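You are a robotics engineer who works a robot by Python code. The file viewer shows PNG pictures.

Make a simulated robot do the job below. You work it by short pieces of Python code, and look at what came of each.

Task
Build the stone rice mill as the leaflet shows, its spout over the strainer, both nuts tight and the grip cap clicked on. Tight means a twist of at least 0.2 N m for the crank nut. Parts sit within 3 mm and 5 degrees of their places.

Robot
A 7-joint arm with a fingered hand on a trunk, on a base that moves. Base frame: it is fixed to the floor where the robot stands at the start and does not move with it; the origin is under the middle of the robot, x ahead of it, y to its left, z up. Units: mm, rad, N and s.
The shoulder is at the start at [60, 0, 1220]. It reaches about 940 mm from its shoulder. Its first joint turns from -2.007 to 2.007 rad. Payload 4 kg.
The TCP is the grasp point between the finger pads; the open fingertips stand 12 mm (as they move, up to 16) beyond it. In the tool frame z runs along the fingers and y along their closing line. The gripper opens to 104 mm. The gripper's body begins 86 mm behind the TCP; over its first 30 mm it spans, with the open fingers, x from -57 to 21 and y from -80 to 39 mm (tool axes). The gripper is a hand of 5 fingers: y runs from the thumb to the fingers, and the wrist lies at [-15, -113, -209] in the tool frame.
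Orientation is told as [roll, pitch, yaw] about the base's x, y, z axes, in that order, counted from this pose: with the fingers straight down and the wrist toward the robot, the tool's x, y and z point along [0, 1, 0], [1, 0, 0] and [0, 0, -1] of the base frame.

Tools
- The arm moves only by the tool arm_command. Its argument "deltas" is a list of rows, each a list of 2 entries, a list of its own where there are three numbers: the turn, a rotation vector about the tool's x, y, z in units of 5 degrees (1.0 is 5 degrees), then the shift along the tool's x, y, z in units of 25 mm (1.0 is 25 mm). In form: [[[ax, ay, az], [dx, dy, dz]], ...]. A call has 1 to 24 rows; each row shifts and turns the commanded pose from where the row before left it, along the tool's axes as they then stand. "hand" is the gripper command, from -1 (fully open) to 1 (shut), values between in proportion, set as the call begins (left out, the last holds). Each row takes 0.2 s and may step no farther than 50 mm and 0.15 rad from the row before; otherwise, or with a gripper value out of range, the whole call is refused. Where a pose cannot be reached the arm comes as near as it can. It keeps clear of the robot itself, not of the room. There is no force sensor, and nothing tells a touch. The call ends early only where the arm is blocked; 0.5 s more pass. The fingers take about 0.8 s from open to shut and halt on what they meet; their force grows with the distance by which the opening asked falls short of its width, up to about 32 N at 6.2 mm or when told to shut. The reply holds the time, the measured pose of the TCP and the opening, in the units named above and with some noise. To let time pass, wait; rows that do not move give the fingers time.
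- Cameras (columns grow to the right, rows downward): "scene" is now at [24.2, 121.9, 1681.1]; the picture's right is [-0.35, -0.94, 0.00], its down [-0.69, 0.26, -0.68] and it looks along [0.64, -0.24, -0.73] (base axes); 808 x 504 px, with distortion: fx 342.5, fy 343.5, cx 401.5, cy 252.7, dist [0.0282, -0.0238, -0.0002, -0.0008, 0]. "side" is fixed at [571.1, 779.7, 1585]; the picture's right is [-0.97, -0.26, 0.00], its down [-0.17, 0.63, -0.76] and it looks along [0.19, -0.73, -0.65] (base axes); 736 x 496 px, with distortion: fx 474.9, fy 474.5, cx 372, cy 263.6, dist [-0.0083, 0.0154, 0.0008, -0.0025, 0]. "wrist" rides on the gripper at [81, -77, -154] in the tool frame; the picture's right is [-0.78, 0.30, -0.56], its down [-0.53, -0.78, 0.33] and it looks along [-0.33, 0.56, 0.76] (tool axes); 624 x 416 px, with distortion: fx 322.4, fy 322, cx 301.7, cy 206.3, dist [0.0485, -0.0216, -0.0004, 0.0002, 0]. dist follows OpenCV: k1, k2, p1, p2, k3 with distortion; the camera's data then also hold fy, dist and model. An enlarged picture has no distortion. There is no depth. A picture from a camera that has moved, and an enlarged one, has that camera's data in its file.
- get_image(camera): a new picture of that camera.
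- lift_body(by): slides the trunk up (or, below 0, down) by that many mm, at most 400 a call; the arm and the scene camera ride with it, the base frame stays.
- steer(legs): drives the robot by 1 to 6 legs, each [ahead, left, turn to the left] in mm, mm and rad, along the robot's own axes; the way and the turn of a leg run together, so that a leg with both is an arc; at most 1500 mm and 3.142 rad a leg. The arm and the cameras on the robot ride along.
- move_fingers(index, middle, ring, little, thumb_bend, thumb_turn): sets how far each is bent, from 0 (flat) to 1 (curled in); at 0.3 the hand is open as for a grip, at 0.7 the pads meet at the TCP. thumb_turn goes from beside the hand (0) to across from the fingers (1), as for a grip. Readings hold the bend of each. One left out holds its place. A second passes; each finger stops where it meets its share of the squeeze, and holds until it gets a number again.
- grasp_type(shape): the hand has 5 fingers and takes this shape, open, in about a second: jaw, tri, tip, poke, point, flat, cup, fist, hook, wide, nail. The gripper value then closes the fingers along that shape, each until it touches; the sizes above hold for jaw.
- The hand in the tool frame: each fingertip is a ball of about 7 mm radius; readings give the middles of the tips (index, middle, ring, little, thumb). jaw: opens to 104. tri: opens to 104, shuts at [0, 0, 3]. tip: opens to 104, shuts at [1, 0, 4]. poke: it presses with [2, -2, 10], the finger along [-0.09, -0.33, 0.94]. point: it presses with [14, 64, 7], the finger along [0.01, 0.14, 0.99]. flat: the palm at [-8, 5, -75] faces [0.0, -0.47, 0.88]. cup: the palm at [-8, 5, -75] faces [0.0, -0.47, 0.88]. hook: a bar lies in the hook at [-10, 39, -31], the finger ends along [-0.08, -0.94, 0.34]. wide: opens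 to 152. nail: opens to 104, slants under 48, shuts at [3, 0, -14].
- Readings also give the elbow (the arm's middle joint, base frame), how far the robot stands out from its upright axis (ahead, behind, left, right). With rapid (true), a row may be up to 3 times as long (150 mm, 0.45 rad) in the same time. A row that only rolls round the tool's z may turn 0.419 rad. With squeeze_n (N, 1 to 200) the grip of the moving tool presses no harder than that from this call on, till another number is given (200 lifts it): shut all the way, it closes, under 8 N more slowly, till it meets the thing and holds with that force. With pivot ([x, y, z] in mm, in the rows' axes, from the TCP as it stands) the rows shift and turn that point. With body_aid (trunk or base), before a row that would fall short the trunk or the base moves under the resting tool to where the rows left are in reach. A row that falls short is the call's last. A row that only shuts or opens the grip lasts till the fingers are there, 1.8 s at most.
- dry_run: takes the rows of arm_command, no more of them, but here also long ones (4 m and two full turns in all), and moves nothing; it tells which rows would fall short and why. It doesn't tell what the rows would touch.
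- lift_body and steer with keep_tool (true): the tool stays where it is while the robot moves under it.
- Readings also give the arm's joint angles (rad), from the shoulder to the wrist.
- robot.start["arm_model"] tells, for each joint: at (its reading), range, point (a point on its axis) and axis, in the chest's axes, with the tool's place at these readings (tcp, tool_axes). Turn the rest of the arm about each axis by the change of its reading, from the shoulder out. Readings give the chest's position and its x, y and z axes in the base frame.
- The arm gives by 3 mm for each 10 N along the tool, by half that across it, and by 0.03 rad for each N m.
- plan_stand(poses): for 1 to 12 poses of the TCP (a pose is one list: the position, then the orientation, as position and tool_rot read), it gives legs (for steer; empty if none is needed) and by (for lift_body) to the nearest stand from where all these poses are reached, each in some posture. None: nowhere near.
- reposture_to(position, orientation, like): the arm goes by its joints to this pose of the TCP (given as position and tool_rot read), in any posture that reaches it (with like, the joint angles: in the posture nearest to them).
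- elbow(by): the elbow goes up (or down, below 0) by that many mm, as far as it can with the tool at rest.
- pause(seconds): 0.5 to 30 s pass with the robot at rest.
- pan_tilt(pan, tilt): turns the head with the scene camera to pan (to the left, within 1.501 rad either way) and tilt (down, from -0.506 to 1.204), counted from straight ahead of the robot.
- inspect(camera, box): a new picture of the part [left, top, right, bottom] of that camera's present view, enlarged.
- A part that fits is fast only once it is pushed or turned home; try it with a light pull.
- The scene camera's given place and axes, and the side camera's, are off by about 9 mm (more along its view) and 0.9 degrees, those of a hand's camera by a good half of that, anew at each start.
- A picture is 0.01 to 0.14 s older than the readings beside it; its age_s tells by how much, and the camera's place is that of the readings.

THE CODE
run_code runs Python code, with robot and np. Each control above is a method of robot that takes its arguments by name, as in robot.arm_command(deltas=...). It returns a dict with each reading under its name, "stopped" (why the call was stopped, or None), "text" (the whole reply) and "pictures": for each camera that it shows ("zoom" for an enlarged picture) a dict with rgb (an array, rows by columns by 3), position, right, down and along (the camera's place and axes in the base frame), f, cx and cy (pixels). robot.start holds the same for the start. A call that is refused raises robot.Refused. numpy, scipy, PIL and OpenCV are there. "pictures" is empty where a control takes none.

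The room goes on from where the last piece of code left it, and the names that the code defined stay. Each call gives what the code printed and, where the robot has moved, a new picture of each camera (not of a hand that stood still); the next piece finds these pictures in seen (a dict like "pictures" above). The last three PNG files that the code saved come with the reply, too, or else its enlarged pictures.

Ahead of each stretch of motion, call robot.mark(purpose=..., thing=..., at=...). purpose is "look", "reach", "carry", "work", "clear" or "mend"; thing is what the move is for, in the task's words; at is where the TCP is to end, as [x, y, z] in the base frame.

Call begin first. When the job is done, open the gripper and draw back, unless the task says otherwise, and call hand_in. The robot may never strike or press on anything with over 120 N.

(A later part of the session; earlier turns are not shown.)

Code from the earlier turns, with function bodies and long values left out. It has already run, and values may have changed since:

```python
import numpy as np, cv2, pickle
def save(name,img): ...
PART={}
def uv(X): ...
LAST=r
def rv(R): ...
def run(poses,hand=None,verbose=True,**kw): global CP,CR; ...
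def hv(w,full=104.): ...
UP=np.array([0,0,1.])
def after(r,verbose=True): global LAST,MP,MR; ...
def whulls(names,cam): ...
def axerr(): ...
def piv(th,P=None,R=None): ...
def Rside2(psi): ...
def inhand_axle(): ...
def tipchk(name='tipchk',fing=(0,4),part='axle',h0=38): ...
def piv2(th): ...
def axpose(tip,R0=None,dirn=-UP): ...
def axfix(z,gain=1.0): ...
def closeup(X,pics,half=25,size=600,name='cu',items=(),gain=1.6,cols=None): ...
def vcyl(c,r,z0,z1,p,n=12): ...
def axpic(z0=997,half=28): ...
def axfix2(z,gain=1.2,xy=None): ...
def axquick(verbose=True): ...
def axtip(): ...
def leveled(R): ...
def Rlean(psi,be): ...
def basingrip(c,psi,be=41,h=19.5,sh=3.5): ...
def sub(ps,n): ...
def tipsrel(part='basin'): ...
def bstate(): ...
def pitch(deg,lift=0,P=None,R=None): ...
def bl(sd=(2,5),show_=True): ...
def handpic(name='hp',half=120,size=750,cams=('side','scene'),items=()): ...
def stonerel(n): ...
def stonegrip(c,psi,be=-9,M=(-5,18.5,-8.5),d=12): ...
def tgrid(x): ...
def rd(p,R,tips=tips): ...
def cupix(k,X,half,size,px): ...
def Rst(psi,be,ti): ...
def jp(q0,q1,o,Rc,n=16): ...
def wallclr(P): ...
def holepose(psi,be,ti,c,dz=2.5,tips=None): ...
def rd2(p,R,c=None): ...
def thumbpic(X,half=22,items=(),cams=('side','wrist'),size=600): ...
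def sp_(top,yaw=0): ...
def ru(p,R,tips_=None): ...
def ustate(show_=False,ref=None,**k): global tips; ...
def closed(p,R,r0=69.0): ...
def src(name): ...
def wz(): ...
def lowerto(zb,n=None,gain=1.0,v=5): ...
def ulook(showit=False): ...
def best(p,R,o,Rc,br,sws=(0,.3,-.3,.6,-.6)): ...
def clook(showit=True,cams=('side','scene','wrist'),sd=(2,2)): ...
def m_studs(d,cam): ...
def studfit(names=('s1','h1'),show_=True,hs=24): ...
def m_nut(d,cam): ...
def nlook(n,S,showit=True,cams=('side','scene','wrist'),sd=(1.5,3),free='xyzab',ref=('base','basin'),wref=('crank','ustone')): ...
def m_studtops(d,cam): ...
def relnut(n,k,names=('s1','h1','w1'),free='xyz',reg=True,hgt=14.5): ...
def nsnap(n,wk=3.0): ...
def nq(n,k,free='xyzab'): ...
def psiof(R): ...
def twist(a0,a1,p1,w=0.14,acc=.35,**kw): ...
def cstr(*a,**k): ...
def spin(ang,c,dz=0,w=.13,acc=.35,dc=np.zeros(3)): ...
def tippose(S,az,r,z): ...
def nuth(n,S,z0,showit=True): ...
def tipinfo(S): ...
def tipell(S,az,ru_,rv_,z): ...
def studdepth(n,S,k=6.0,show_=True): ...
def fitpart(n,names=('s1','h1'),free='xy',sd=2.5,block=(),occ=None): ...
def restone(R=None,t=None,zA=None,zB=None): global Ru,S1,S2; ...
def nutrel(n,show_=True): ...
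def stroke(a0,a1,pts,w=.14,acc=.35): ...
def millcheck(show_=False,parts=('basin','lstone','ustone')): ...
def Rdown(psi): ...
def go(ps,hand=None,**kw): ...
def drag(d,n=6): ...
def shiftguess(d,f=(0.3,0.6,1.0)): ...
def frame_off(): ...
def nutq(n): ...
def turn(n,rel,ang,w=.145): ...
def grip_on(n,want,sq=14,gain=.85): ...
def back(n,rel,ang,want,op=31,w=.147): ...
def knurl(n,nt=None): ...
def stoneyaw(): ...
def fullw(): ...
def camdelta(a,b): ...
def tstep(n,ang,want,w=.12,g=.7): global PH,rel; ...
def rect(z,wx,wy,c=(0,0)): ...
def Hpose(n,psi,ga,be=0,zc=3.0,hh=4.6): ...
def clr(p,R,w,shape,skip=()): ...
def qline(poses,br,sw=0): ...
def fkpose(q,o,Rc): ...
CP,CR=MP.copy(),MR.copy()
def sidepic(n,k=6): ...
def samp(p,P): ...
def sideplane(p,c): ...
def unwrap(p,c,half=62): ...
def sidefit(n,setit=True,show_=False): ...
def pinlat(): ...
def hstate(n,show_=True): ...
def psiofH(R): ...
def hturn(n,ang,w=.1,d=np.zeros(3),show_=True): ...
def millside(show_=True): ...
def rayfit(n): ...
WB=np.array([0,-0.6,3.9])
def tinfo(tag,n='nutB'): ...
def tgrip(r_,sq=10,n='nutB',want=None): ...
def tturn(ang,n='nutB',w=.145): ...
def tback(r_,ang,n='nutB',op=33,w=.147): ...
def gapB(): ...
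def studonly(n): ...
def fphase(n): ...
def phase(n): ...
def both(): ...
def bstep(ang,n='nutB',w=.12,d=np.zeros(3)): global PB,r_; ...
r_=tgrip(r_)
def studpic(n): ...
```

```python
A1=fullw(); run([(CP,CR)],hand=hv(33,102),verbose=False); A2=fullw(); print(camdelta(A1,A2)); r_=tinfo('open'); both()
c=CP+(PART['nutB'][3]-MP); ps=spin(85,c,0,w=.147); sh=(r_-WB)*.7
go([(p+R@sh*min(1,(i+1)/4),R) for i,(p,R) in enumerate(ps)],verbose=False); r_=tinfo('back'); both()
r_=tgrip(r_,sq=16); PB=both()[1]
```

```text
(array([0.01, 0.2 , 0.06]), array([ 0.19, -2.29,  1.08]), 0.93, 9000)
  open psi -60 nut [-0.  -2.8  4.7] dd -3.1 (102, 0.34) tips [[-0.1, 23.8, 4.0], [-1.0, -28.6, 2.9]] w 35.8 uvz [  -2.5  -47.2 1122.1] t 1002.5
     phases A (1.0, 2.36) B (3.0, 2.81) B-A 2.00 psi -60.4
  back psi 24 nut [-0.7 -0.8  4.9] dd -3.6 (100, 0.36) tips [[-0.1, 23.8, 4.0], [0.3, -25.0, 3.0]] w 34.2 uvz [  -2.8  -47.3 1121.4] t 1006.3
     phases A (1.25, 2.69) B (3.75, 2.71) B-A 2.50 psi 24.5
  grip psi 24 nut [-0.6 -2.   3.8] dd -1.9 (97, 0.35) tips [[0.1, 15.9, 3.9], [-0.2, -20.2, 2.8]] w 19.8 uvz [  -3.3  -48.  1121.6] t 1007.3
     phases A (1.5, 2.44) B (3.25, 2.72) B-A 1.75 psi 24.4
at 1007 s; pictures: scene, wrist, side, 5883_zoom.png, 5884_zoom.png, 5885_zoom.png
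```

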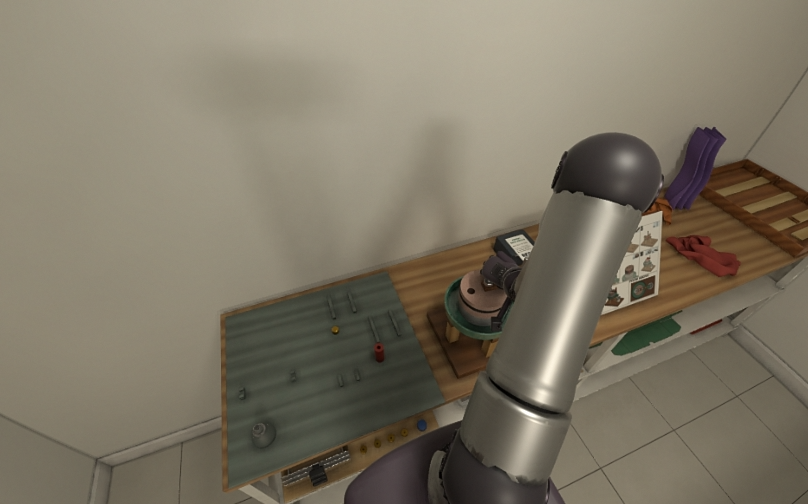

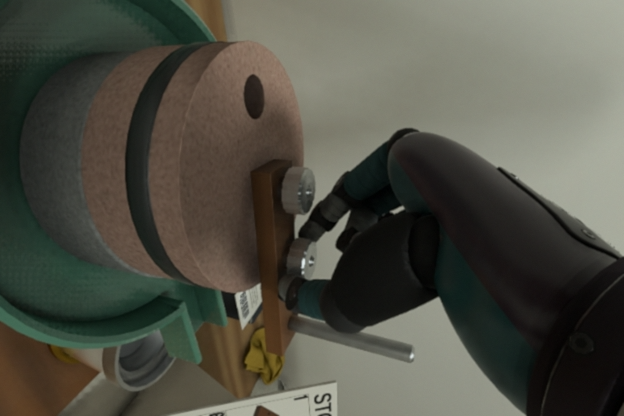

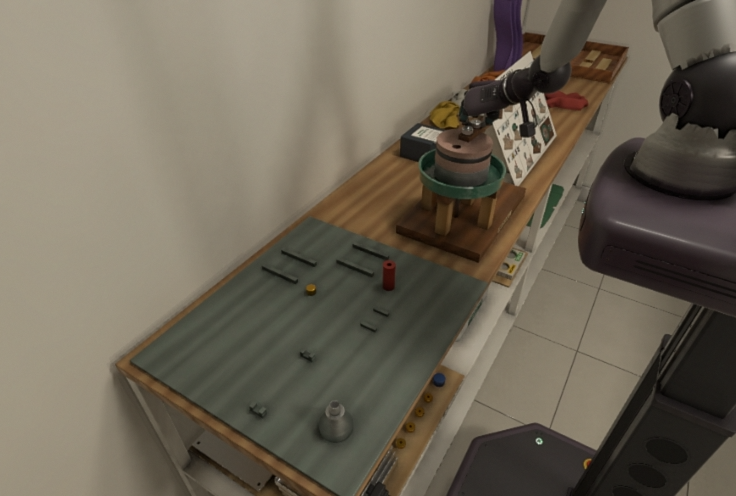

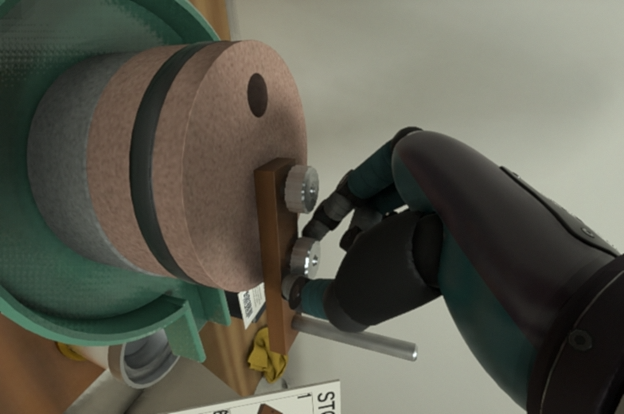

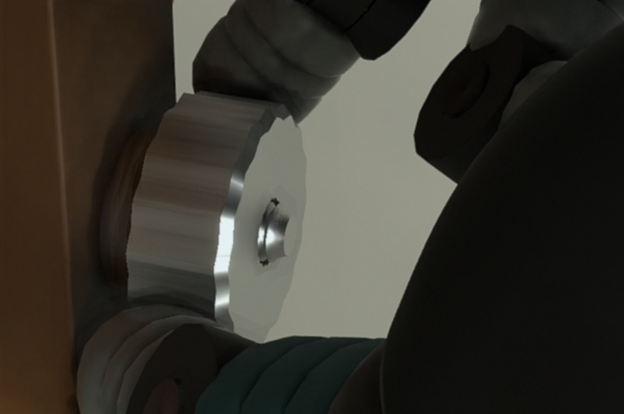

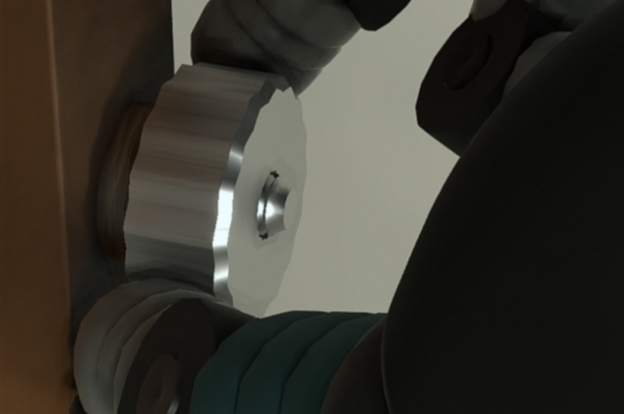

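```python
CUM=-31.8
def brun(N,ang=-7,g=.5,n='nutB'):
    global CUM
    st=0
    for i in range(N):
        e=(r_-WB); e[1]=0
        dh,dn=bstep(ang,n,d=MR@e*g); CUM+=dn; print('     CUM %.1f'%CUM)
        ft=np.array(LAST['fingertips'])[[0,4]]
        if LAST['gripper_width']<13.5 or np.hypot(*(r_-WB)[[0,2]])>3.0 or np.abs(ft[:,0]).max()>3.5: print('WANDER'); break
        st=st+1 if dn>-1.0 else 0
        if st>=2 and i>=2: print('STALL'); break
brun(5)
```

```text
step psi 17 nut [-0.3 -1.6  3.3] dd -1.9 (88, 0.33) tips [[0.0, 15.7, 2.5], [-1.2, -19.1, 2.9]] w 18.8 uvz [  -2.9  -47.8 1122.2] t 1008.4
     phases A (1.75, 2.93) B (3.25, 2.3) B-A 1.50 psi 17.4
     hand -7.0 nut 0.0
     CUM -31.8
  step psi 11 nut [-0.8 -0.9  4.7] dd -3.1 (88, 0.31) tips [[1.7, 15.9, 3.0], [-1.2, -19.1, 2.9]] w 19.0 uvz [  -3.9  -48.5 1121.8] t 1009.4
     phases A (1.5, 2.73) B (2.0, 2.18) B-A 0.50 psi 11.0
     hand -6.5 nut -1.2
     CUM -33.0
  step psi 4 nut [ 0.1 -1.5  4. ] dd -3.4 (80, 0.35) tips [[1.6, 13.6, 3.4], [0.6, -19.2, 2.8]] w 19.0 uvz [  -2.1  -48.  1123.7] t 1010.4
     phases A (6.5, 1.71) B (17.5, 1.85) B-A 11.00 psi 4.1
     hand -6.9 nut -7.0
     CUM -40.0
  step psi -3 nut [-0.4 -2.1  3.7] dd -3.1 (88, 0.42) tips [[0.0, 13.7, 2.9], [-0.2, -20.1, 2.9]] w 19.0 uvz [  -2.2  -47.4 1121.5] t 1011.4
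     phases A (1.25, 2.92) B (12.0, 2.18) B-A 10.75 psi -2.9
     hand -7.0 nut -5.5
     CUM -45.5
  step psi -10 nut [-2.1 -1.7  5.5] dd 0.6 (77, 0.27) tips [[0.2, 15.5, 4.5], [4.6, -17.1, 2.6]] w 17.7 uvz [  -2.8  -47.8 1122.2] t 1012.7
     phases A (1.25, 2.92) B (12.5, 1.96) B-A 11.25 psi -10.2
     hand -7.4 nut 0.5
     CUM -45.0
WANDER
at 1013 s; pictures: scene, wrist, side, 5944_zoom.png, 5945_zoom.png, 5946_zoom.png
```

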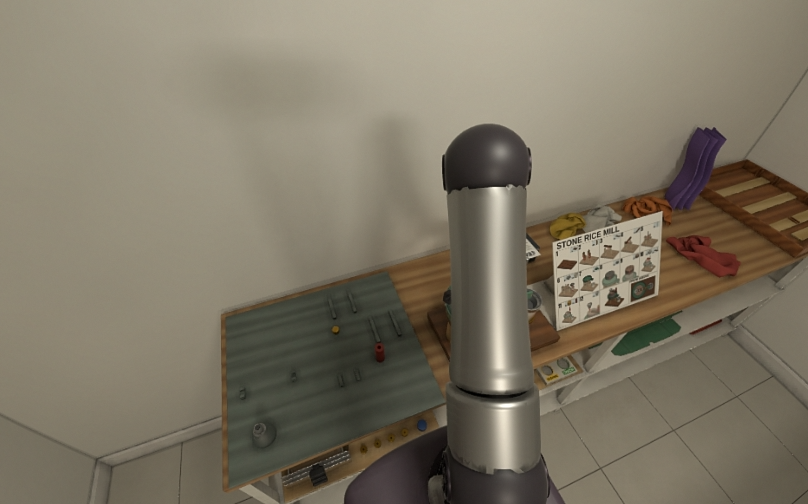

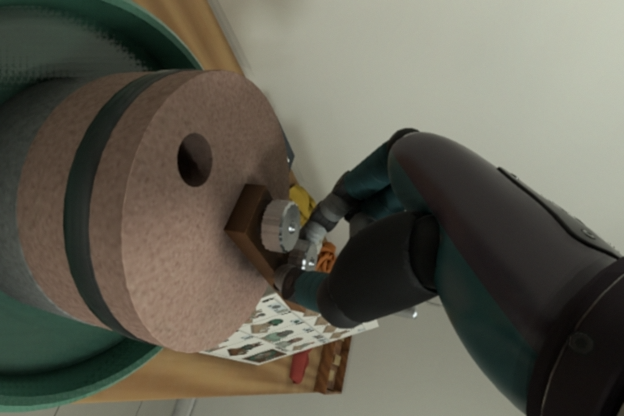

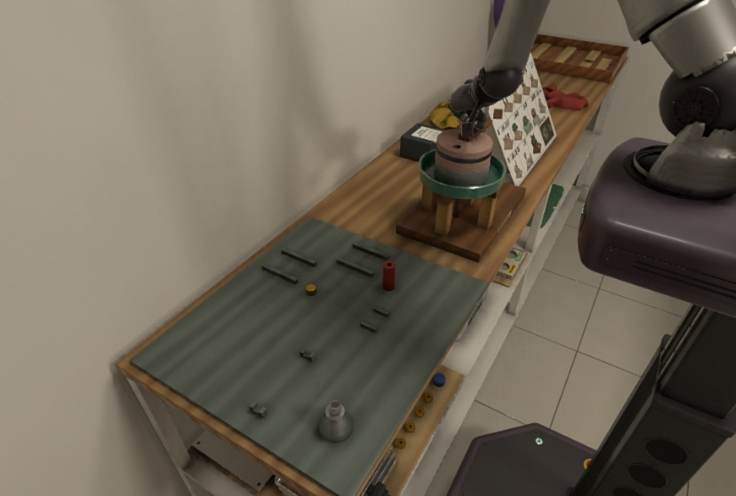

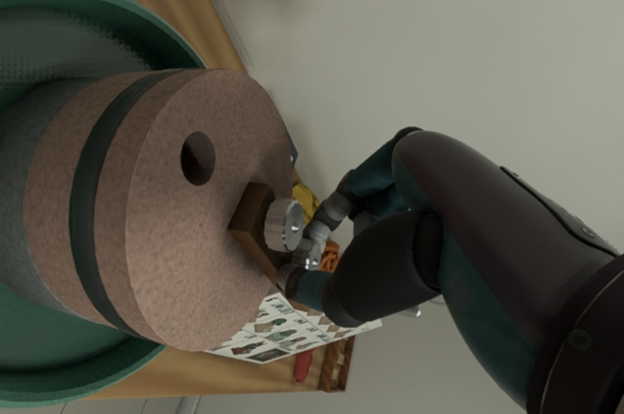

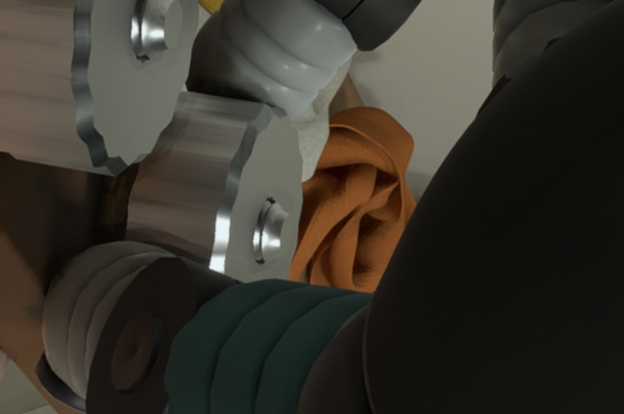

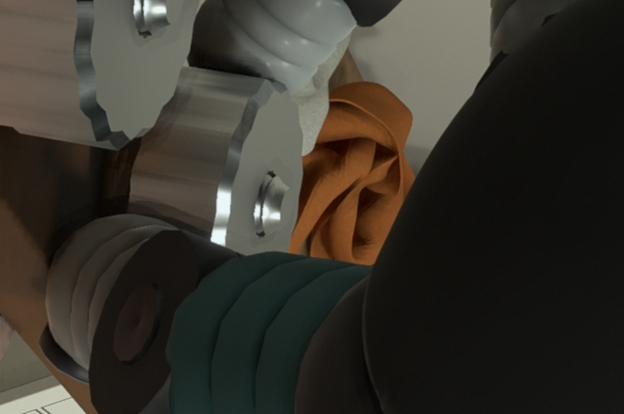

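```python
A1=fullw(); run([(CP,CR)],hand=hv(33,102),verbose=False); A2=fullw(); print(camdelta(A1,A2)); r_=tinfo('open'); both()
WB=np.array([0.8,-0.8,4.0])
c=CP+(PART['nutB'][3]-MP); ps=spin(50,c,0,w=.14); sh=(r_-WB)*.8
go([(p+R@sh*min(1,(i+1)/4),R) for i,(p,R) in enumerate(ps)],verbose=False); r_=tinfo('back'); both()
r_=tgrip(r_,sq=22); PB=both()[1]
```

```text
(array([ 0.21, -0.25,  0.07]), array([-3.58, -4.92,  2.01]), 0.61, 3435)
  open psi -10 nut [-0.1 -1.2  5. ] dd -3.5 (95, 0.36) tips [[0.4, 24.5, 4.2], [0.5, -25.1, 2.4]] w 35.7 uvz [  -4.1  -47.9 1121.5] t 1014.4
     phases A (1.25, 2.66) B (12.75, 2.72) B-A 11.50 psi -10.4
  back psi 39 nut [ 1.5 -0.9  1.5] dd -1.6 (102, 0.35) tips [[0.4, 24.5, 4.2], [0.5, -25.1, 2.4]] w 35.3 uvz [  -4.   -47.3 1121.1] t 1016.6
     phases A (22.0, 1.69) B (12.5, 2.7) B-A 13.00 psi 39.4
  grip psi 39 nut [ 0.7 -0.8  4.1] dd -1.7 (95, 0.37) tips [[-0.2, 15.6, 4.6], [0.6, -17.8, 3.0]] w 20.6 uvz [  -3.7  -47.3 1121.9] t 1017.7
     phases A (1.0, 2.36) B (12.25, 2.58) B-A 11.25 psi 39.4
at 1018 s; pictures: scene, wrist, side, 5981_zoom.png, 5982_zoom.png, 5983_zoom.png
```

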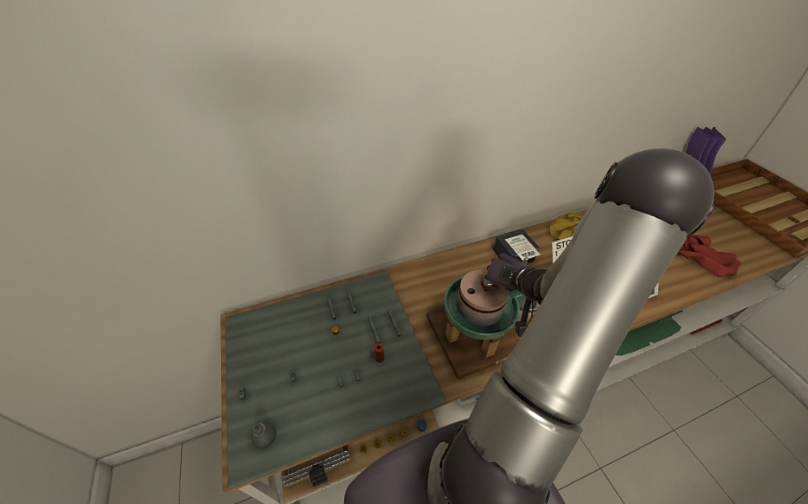

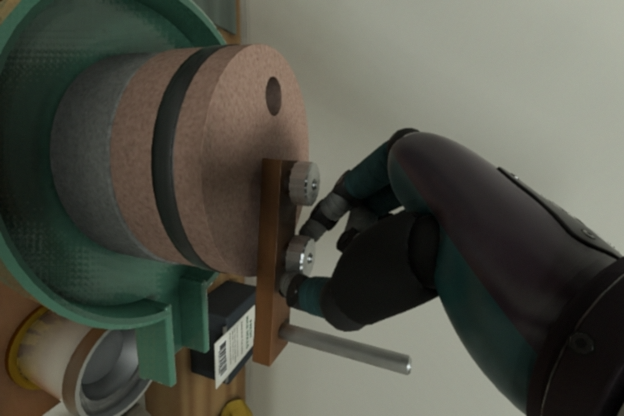

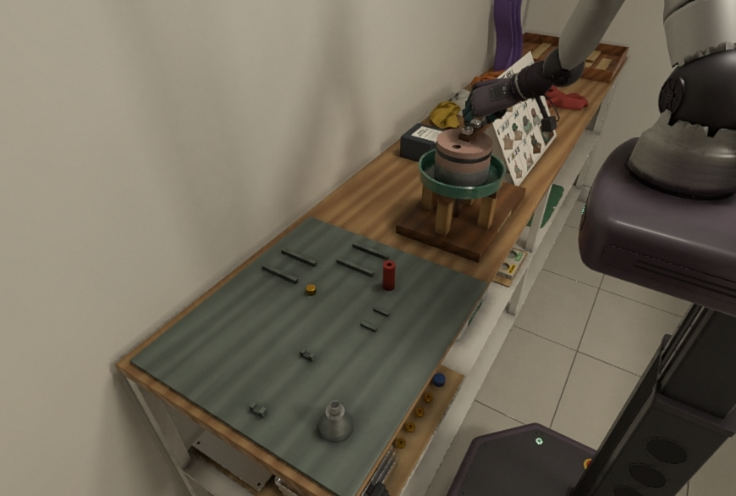

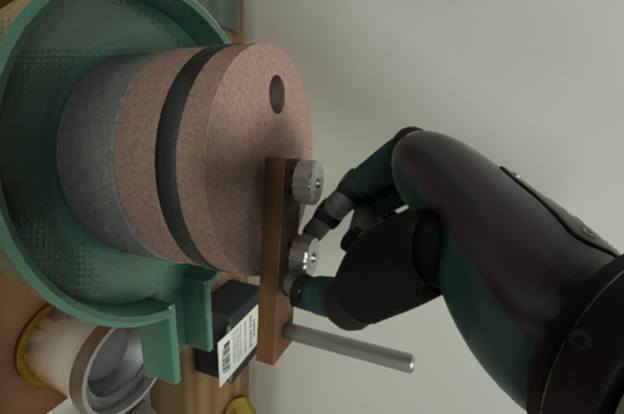

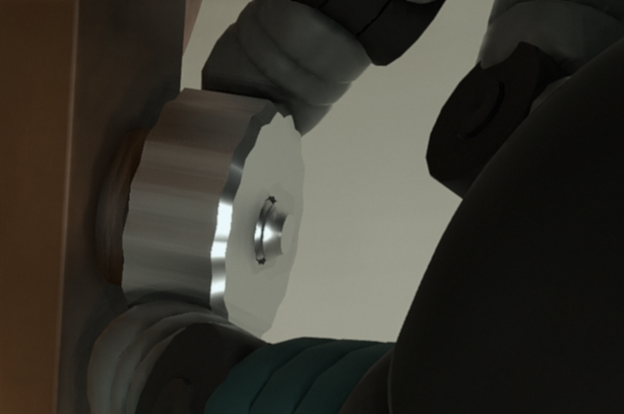

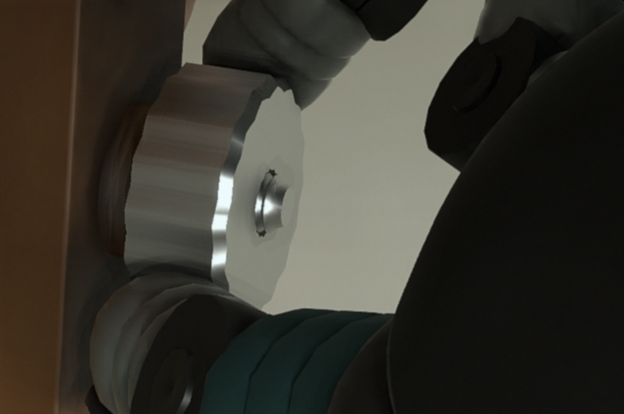

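```python
CUM=-45.2
def brun(angs,g=.4,n='nutB'):
    global CUM
    moved=False
    for i,ang in enumerate(angs):
        e=(r_-WB); e[1]=0
        dh,dn=bstep(ang,n,d=MR@e*g); CUM+=dn; print('     CUM %.1f'%CUM)
        ft=np.array(LAST['fingertips'])[[0,4]]
        if LAST['gripper_width']<13.5 or np.hypot(*(r_-WB)[[0,2]])>2.8 or np.abs(ft[:,0]).max()>3.2: print('WANDER'); break
        if moved and dn>-1.0: print('STALL'); break
        moved=moved or dn<-2
brun([-9,-5,-5,-5,-5])
```

```text
step psi 31 nut [ 1.  -1.3  4.3] dd -1.9 (89, 0.31) tips [[2.3, 15.6, 3.6], [-3.0, -18.4, 2.7]] w 16.9 uvz [  -4.5  -48.5 1121.7] t 1019.0
     phases A (1.25, 1.84) B (10.5, 2.35) B-A 9.25 psi 31.0
     hand -8.5 nut -1.8
     CUM -47.0
  step psi 26 nut [ 0.3 -0.8  5.2] dd -3.5 (89, 0.33) tips [[0.8, 14.0, 3.5], [-1.6, -17.8, 2.4]] w 16.8 uvz [  -3.7  -47.4 1121.8] t 1020.1
     phases A (0.0, 2.31) B (6.25, 2.21) B-A 6.25 psi 26.2
     hand -4.7 nut -4.2
     CUM -51.2
  step psi 20 nut [5.3 1.  3.1] dd -3.9 (89, 0.32) tips [[0.4, 15.3, 3.8], [2.7, -17.0, 1.5]] w 17.3 uvz [  -3.9  -47.9 1122.2] t 1021.1
     phases A (0.0, 1.99) B (4.0, 2.0) B-A 4.00 psi 20.4
     hand -5.8 nut -2.2
     CUM -53.5
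WANDER
at 1021 s; pictures: scene, wrist, side, 6018_zoom.png, 6019_zoom.png, 6020_zoom.png
```

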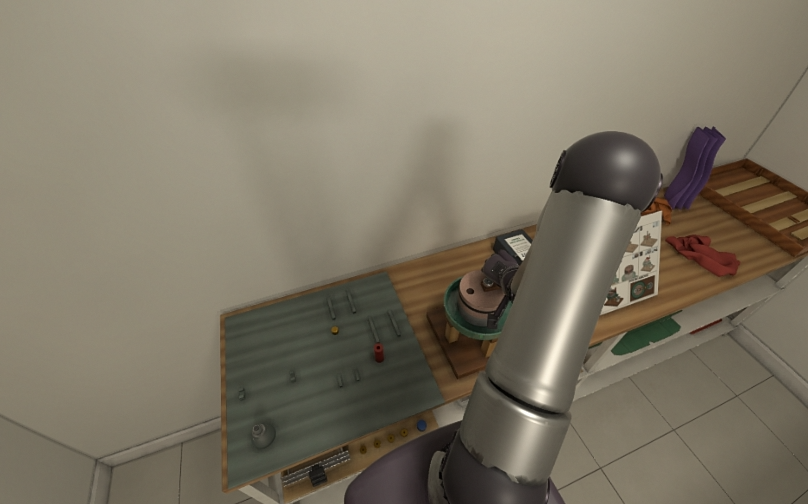

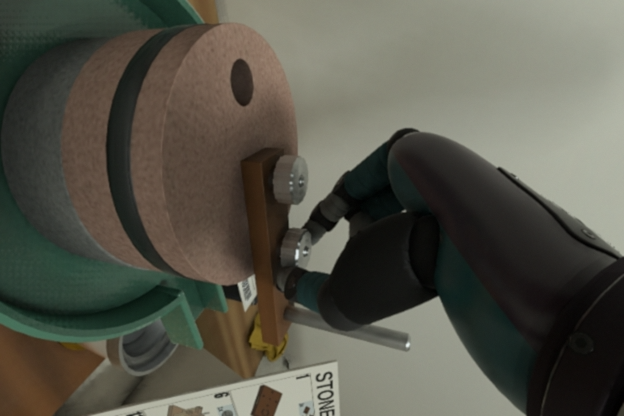

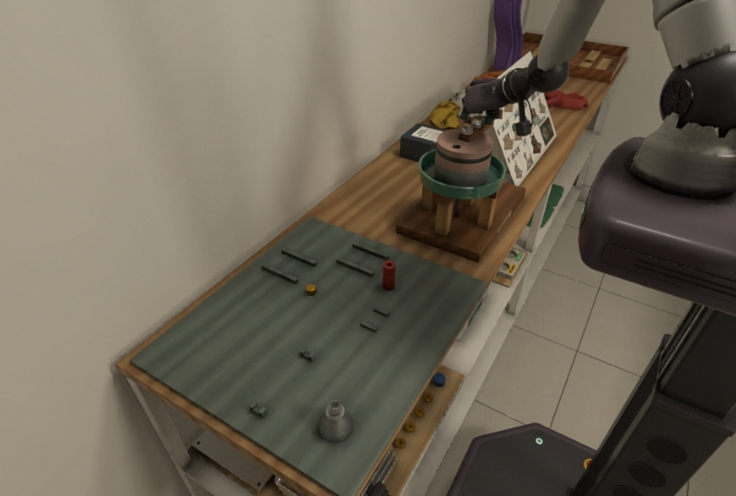

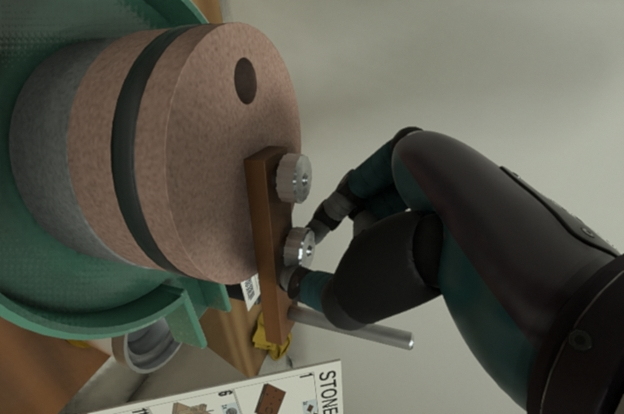

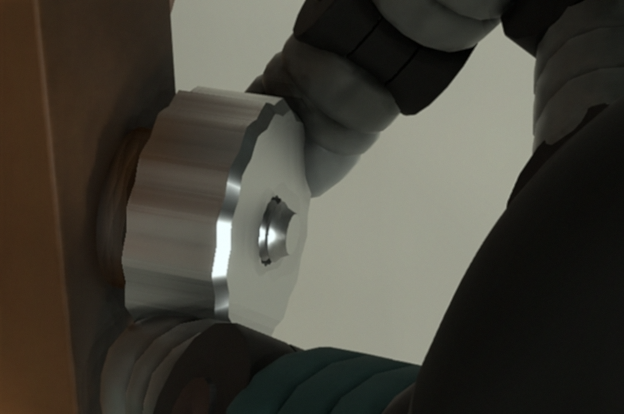

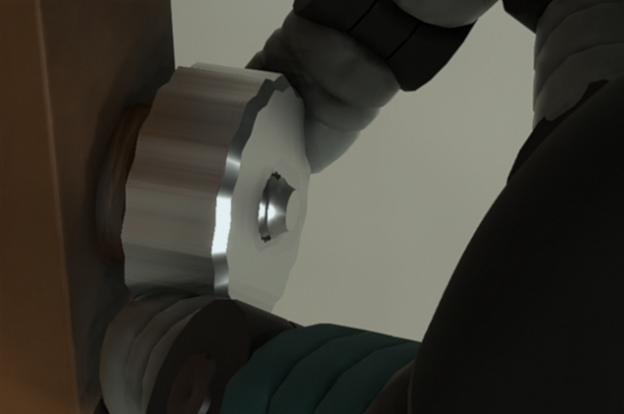

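```python
run([(CP,CR)],hand=hv(33,102),verbose=False); r_=tinfo('open'); both()
WB=np.array([0.0,-0.8,4.0])
c=CP+(PART['nutB'][3]-MP); ps=spin(8,c,0,w=.1); sh=(r_-WB)*.9
go([(p+R@sh*min(1,(i+1)/2),R) for i,(p,R) in enumerate(ps)],verbose=False); r_=tinfo('back'); both()
```

```text
open psi 20 nut [ 1.6 -1.1  4.7] dd -3.1 (100, 0.37) tips [[-0.6, 24.4, 4.1], [0.0, -24.8, 3.0]] w 34.8 uvz [  -4.8  -47.7 1119.8] t 1022.6
     phases A (20.5, 1.74) B (4.0, 2.7) B-A 6.00 psi 20.4
  back psi 28 nut [ 0.5 -0.2  4.6] dd -4.0 (101, 0.39) tips [[-0.6, 24.4, 4.1], [0.0, -24.8, 3.0]] w 34.8 uvz [  -3.9  -47.2 1121.2] t 1023.8
     phases A (0.0, 2.19) B (4.5, 2.78) B-A 4.50 psi 28.3
at 1024 s; pictures: scene, wrist, side, 6042_zoom.png, 6043_zoom.png, 6044_zoom.png
```

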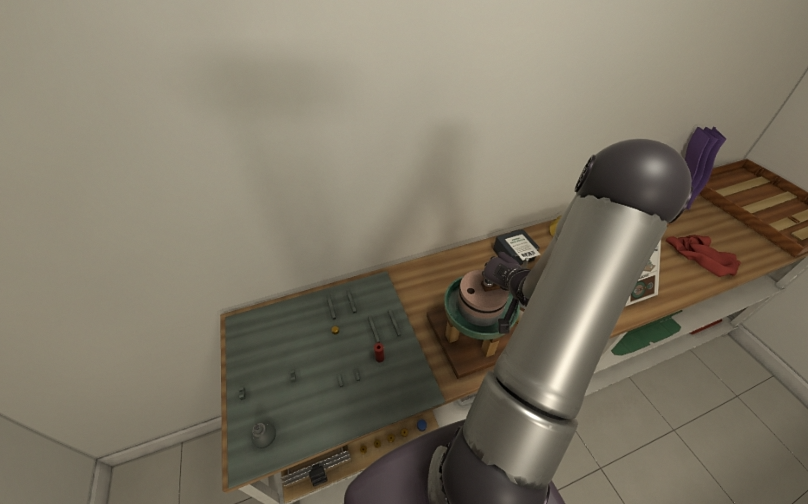

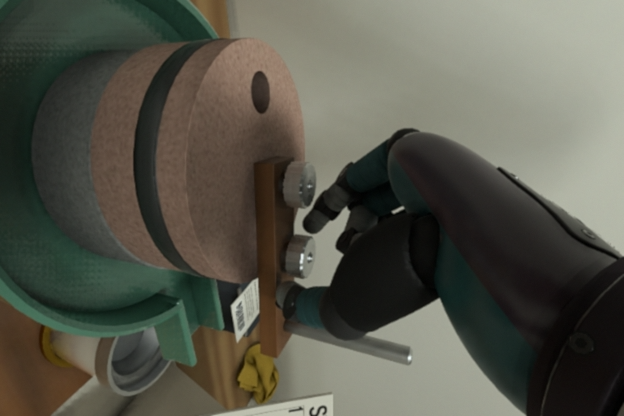

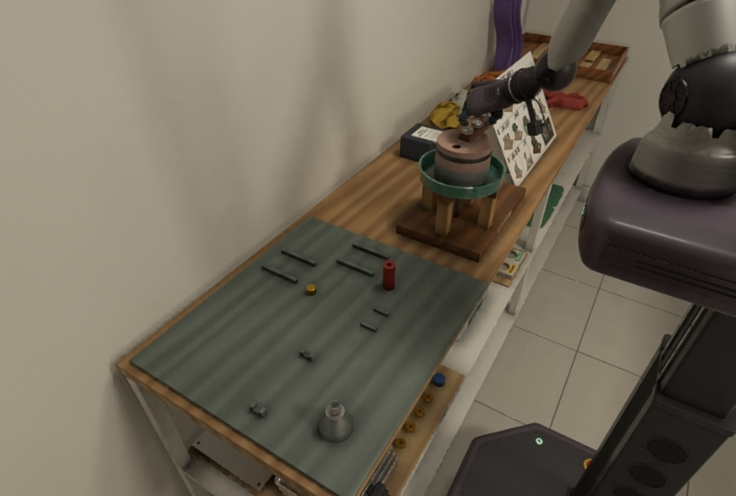

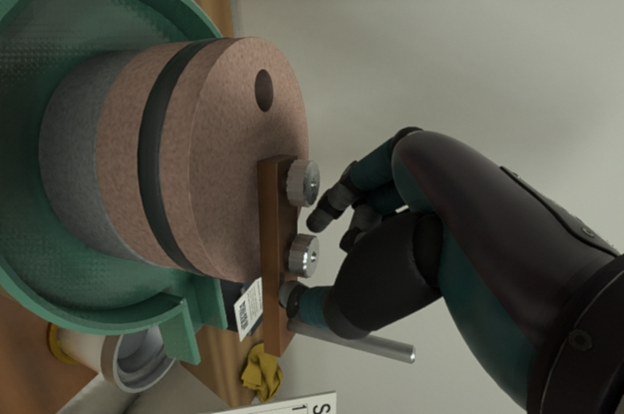

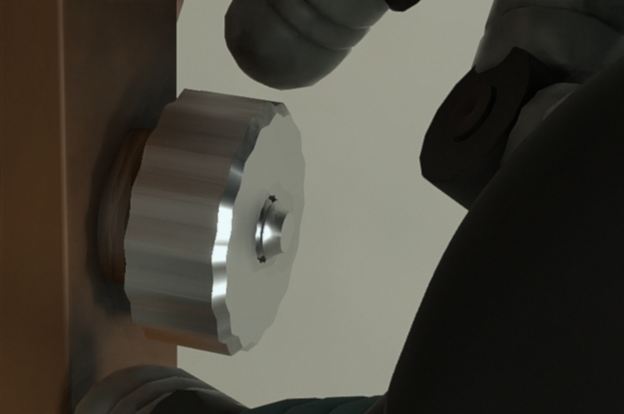

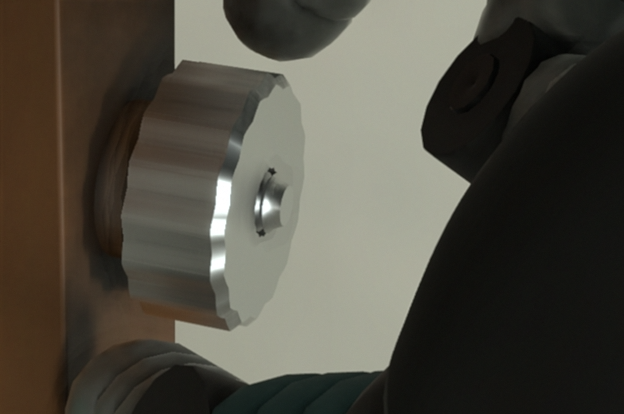

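```python
run([(CP,CR)],hand=1.0,squeeze_n=30,verbose=False); r_=tinfo('grip'); PB=both()[1]; CUM=-52.3
WB=np.array([0.4,-0.8,4.2])
assert LAST['gripper_width']>13.5 and np.hypot(*(r_-WB)[[0,2]])<2
def brun(angs,g=.3,n='nutB',lim=2.2):
    global CUM
    moved=False
    for i,ang in enumerate(angs):
        e=(r_-WB); e[1]=0
        dh,dn=bstep(ang,n,d=MR@e*g); CUM+=dn; print('     CUM %.1f'%CUM)
        ft=np.array(LAST['fingertips'])[[0,4]]
        if LAST['gripper_width']<12.5 or np.hypot(*(r_-WB)[[0,2]])>lim or np.abs(ft[:,0]).max()>4: print('WANDER'); return False
        if moved and dn>-1.0: print('STALL'); return False
        moved=moved or dn<-2
    return True
ok=brun([-10,-4.5,-4])
```

```text
grip psi 29 nut [ 0.1 -0.3  4.7] dd -2.9 (93, 0.38) tips [[0.9, 14.8, 3.8], [-0.8, -18.6, 3.1]] w 17.1 uvz [  -4.4  -47.6 1120.6] t 1025.5
     phases A (22.25, 1.66) B (3.75, 2.39) B-A 4.00 psi 28.5
  step psi 19 nut [ 3.2 -0.5  0.2] dd -2.4 (92, 0.36) tips [[0.6, 15.2, 3.0], [-1.4, -15.6, 1.9]] w 16.8 uvz [  -4.2  -47.6 1121.1] t 1026.6
     phases A (0.25, 2.06) B (2.75, 2.35) B-A 2.50 psi 18.6
     hand -9.9 nut -1.0
     CUM -53.3
WANDER
at 1027 s; pictures: scene, wrist, side, 6066_zoom.png, 6067_zoom.png, 6068_zoom.png
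```

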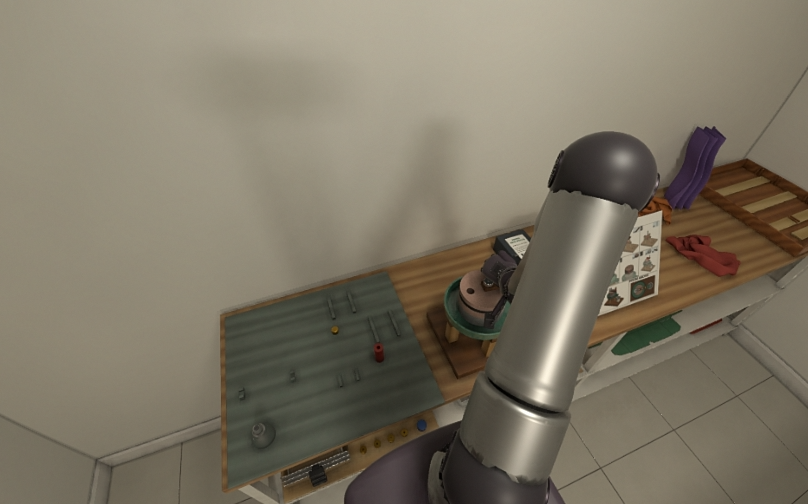

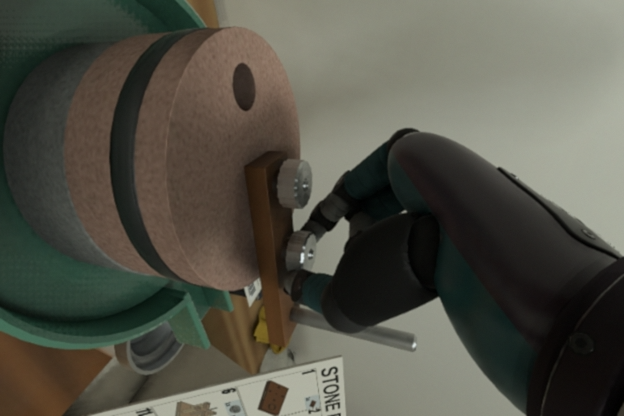

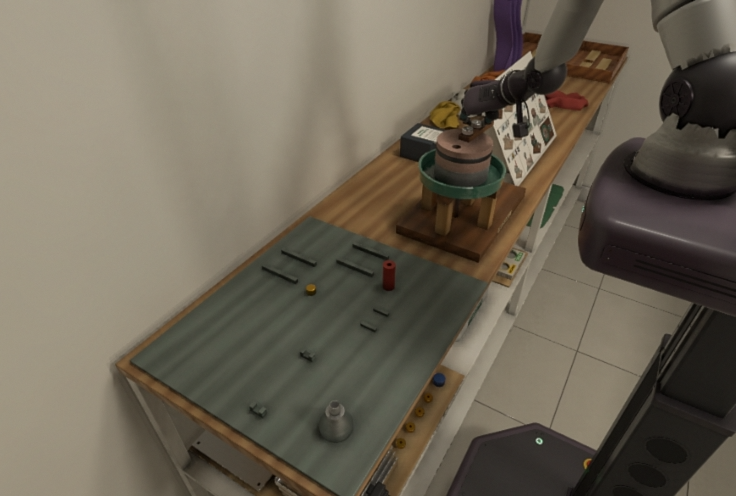

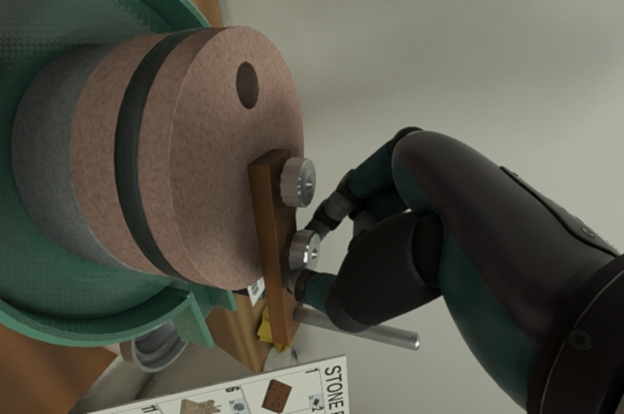

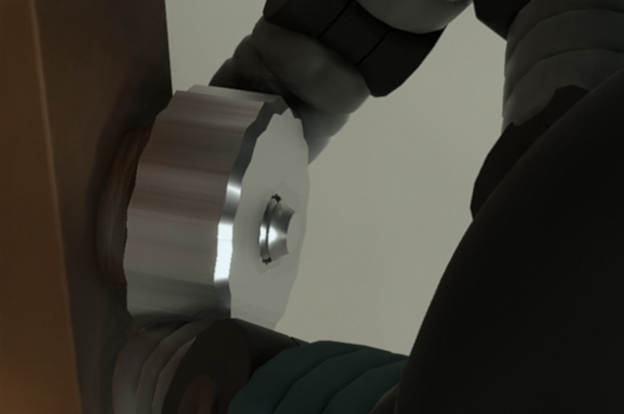

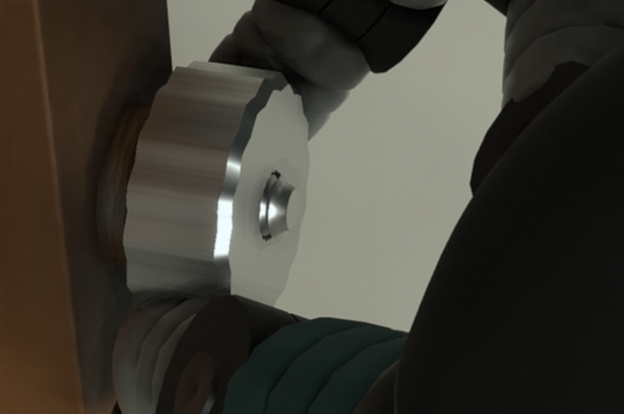

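```python
run([(CP,CR)],hand=hv(33,102),verbose=False); r_=tinfo('open'); both()
WB=np.array([-0.9,-0.8,4.9])
d=MR@(r_-WB)*.9; print(uv(d))
c=CP+(PART['nutB'][3]-MP); go(spin(-3,c,0,w=.05,dc=d),verbose=False); r_=tinfo('set')
```

```text
open psi 19 nut [-0.6 -0.3  4.4] dd -5.0 (98, 0.33) tips [[-0.3, 23.8, 4.1], [0.1, -25.9, 3.0]] w 34.8 uvz [  -4.8  -48.8 1122.3] t 1028.1
     phases A (0.25, 2.46) B (4.25, 2.33) B-A 4.00 psi 18.6
[0.25 0.64 0.18]
  set psi 16 nut [-0.7 -1.   4.5] dd -4.3 (102, 0.32) tips [[-0.3, 23.8, 4.1], [0.1, -25.9, 3.0]] w 34.3 uvz [  -3.8  -47.8 1122.1] t 1029.2
at 1029 s; pictures: scene, wrist, side, 6084_zoom.png, 6085_zoom.png, 6086_zoom.png
```

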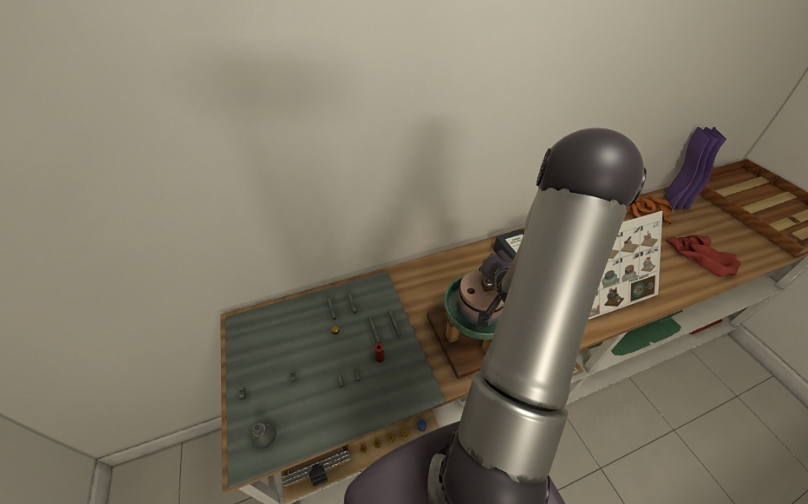

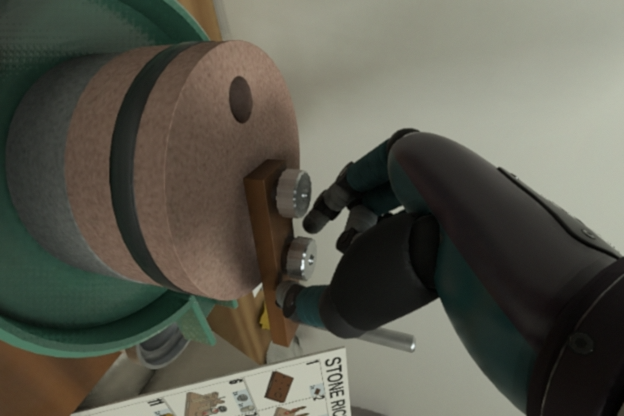

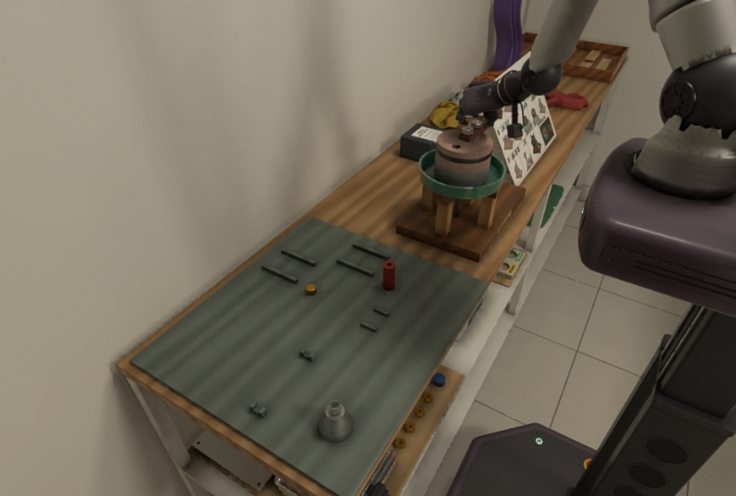

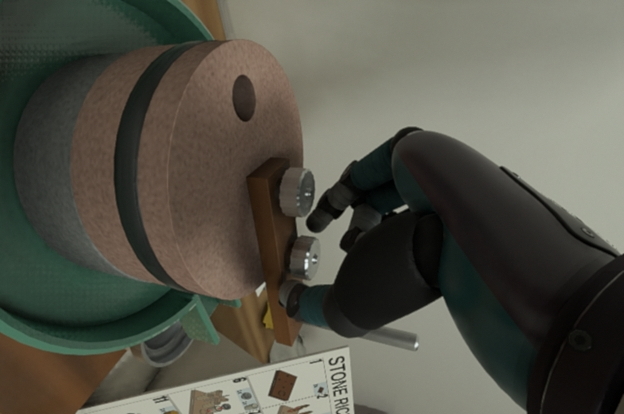

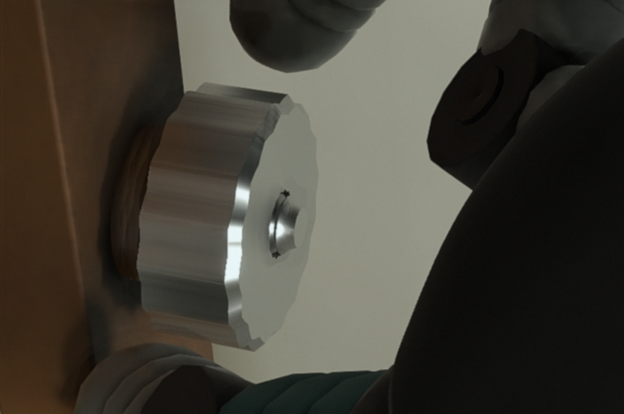

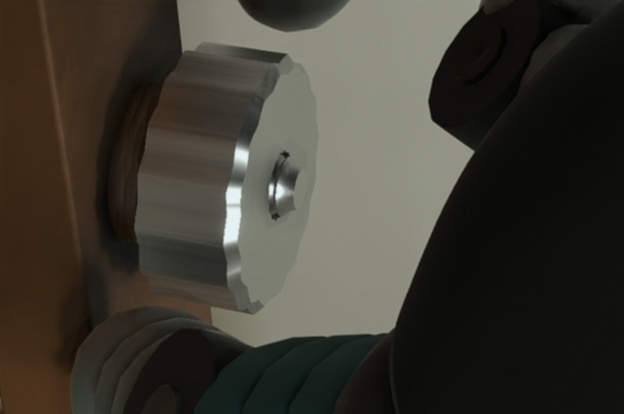

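```python
run([(CP,CR)],hand=1.0,squeeze_n=30,verbose=False); r_=tinfo('grip'); PB=both()[1]; CUM=-52.3
def hof(r): return -r[0]*np.cos(np.radians(42))+(r[2]-3.4)*np.sin(np.radians(42))
def brun2(angs,n='nutB',h0=1.0,back=.2,lim=2.6):
    global CUM
    moved=False
    for ang in angs:
        f=MR[:,2].copy(); f[2]=0; f/=np.linalg.norm(f)
        dh,dn=bstep(ang,n,w=.07,d=f*(back*ang+.4*(hof(r_)-h0))); CUM+=dn; print('     CUM %.1f h %.1f'%(CUM,hof(r_)))
        ft=np.array(LAST['fingertips'])[[0,4]]
        if LAST['gripper_width']<12.5 or abs(hof(r_)-h0)>lim or np.abs(ft[:,0]).max()>4: print('WANDER'); return False
        if moved and dn>-0.8: print('STALL'); return False
        moved=moved or dn<-2
    return True
print(hof(r_)); assert LAST['gripper_width']>13.5 and abs(hof(r_)-1)<2
ok=brun2([-5,-4,-4,-4])
```

```text
grip psi 16 nut [-0.8 -1.2  3.4] dd -3.1 (83, 0.34) tips [[-0.1, 14.4, 4.0], [1.4, -18.3, 2.2]] w 18.4 uvz [  -4.2  -47.5 1120.6] t 1030.7
     phases A (0.0, 2.11) B (3.5, 2.25) B-A 3.50 psi 15.5
0.6366909180895949
  step psi 11 nut [-1.2 -1.9  3.3] dd -3.5 (83, 0.37) tips [[-0.1, 14.4, 4.0], [-0.3, -18.4, 2.5]] w 16.5 uvz [  -3.7  -47.5 1121.8] t 1032.0
     phases A (0.25, 2.66) B (3.25, 2.05) B-A 3.00 psi 10.6
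     hand -4.9 nut -0.2
     CUM -52.5 h 0.8
  step psi 7 nut [-2.2 -1.7  4.5] dd -3.9 (83, 0.35) tips [[0.6, 13.7, 3.2], [-0.8, -19.0, 2.2]] w 16.4 uvz [  -4.3  -47.6 1121. ] t 1032.9
     phases A (22.25, 2.58) B (2.75, 1.79) B-A 3.00 psi 6.7
     hand -3.9 nut -0.5
     CUM -53.0 h 2.3
  step psi 3 nut [-2.6 -1.7  5.1] dd -3.8 (83, 0.22) tips [[0.9, 12.3, 3.4], [-1.8, -19.4, 2.0]] w 16.3 uvz [  -5.6  -48.4 1121. ] t 1033.9
     phases A (22.0, 2.81) B (3.5, 1.59) B-A 4.00 psi 2.6
     hand -4.1 nut 0.8
     CUM -52.3 h 3.1
  step psi -1 nut [-2.3 -2.8  3.9] dd -2.2 (83, 0.29) tips [[0.9, 12.3, 3.4], [-1.9, -19.8, 3.0]] w 16.4 uvz [  -4.3  -47.4 1120.1] t 1034.8
     phases A (2.75, 1.99) B (3.5, 1.77) B-A 0.75 psi -1.3
     hand -3.8 nut 0.0
     CUM -52.3 h 2.0
at 1035 s; pictures: scene, wrist, side, 6144_zoom.png, 6145_zoom.png, 6146_zoom.png
```

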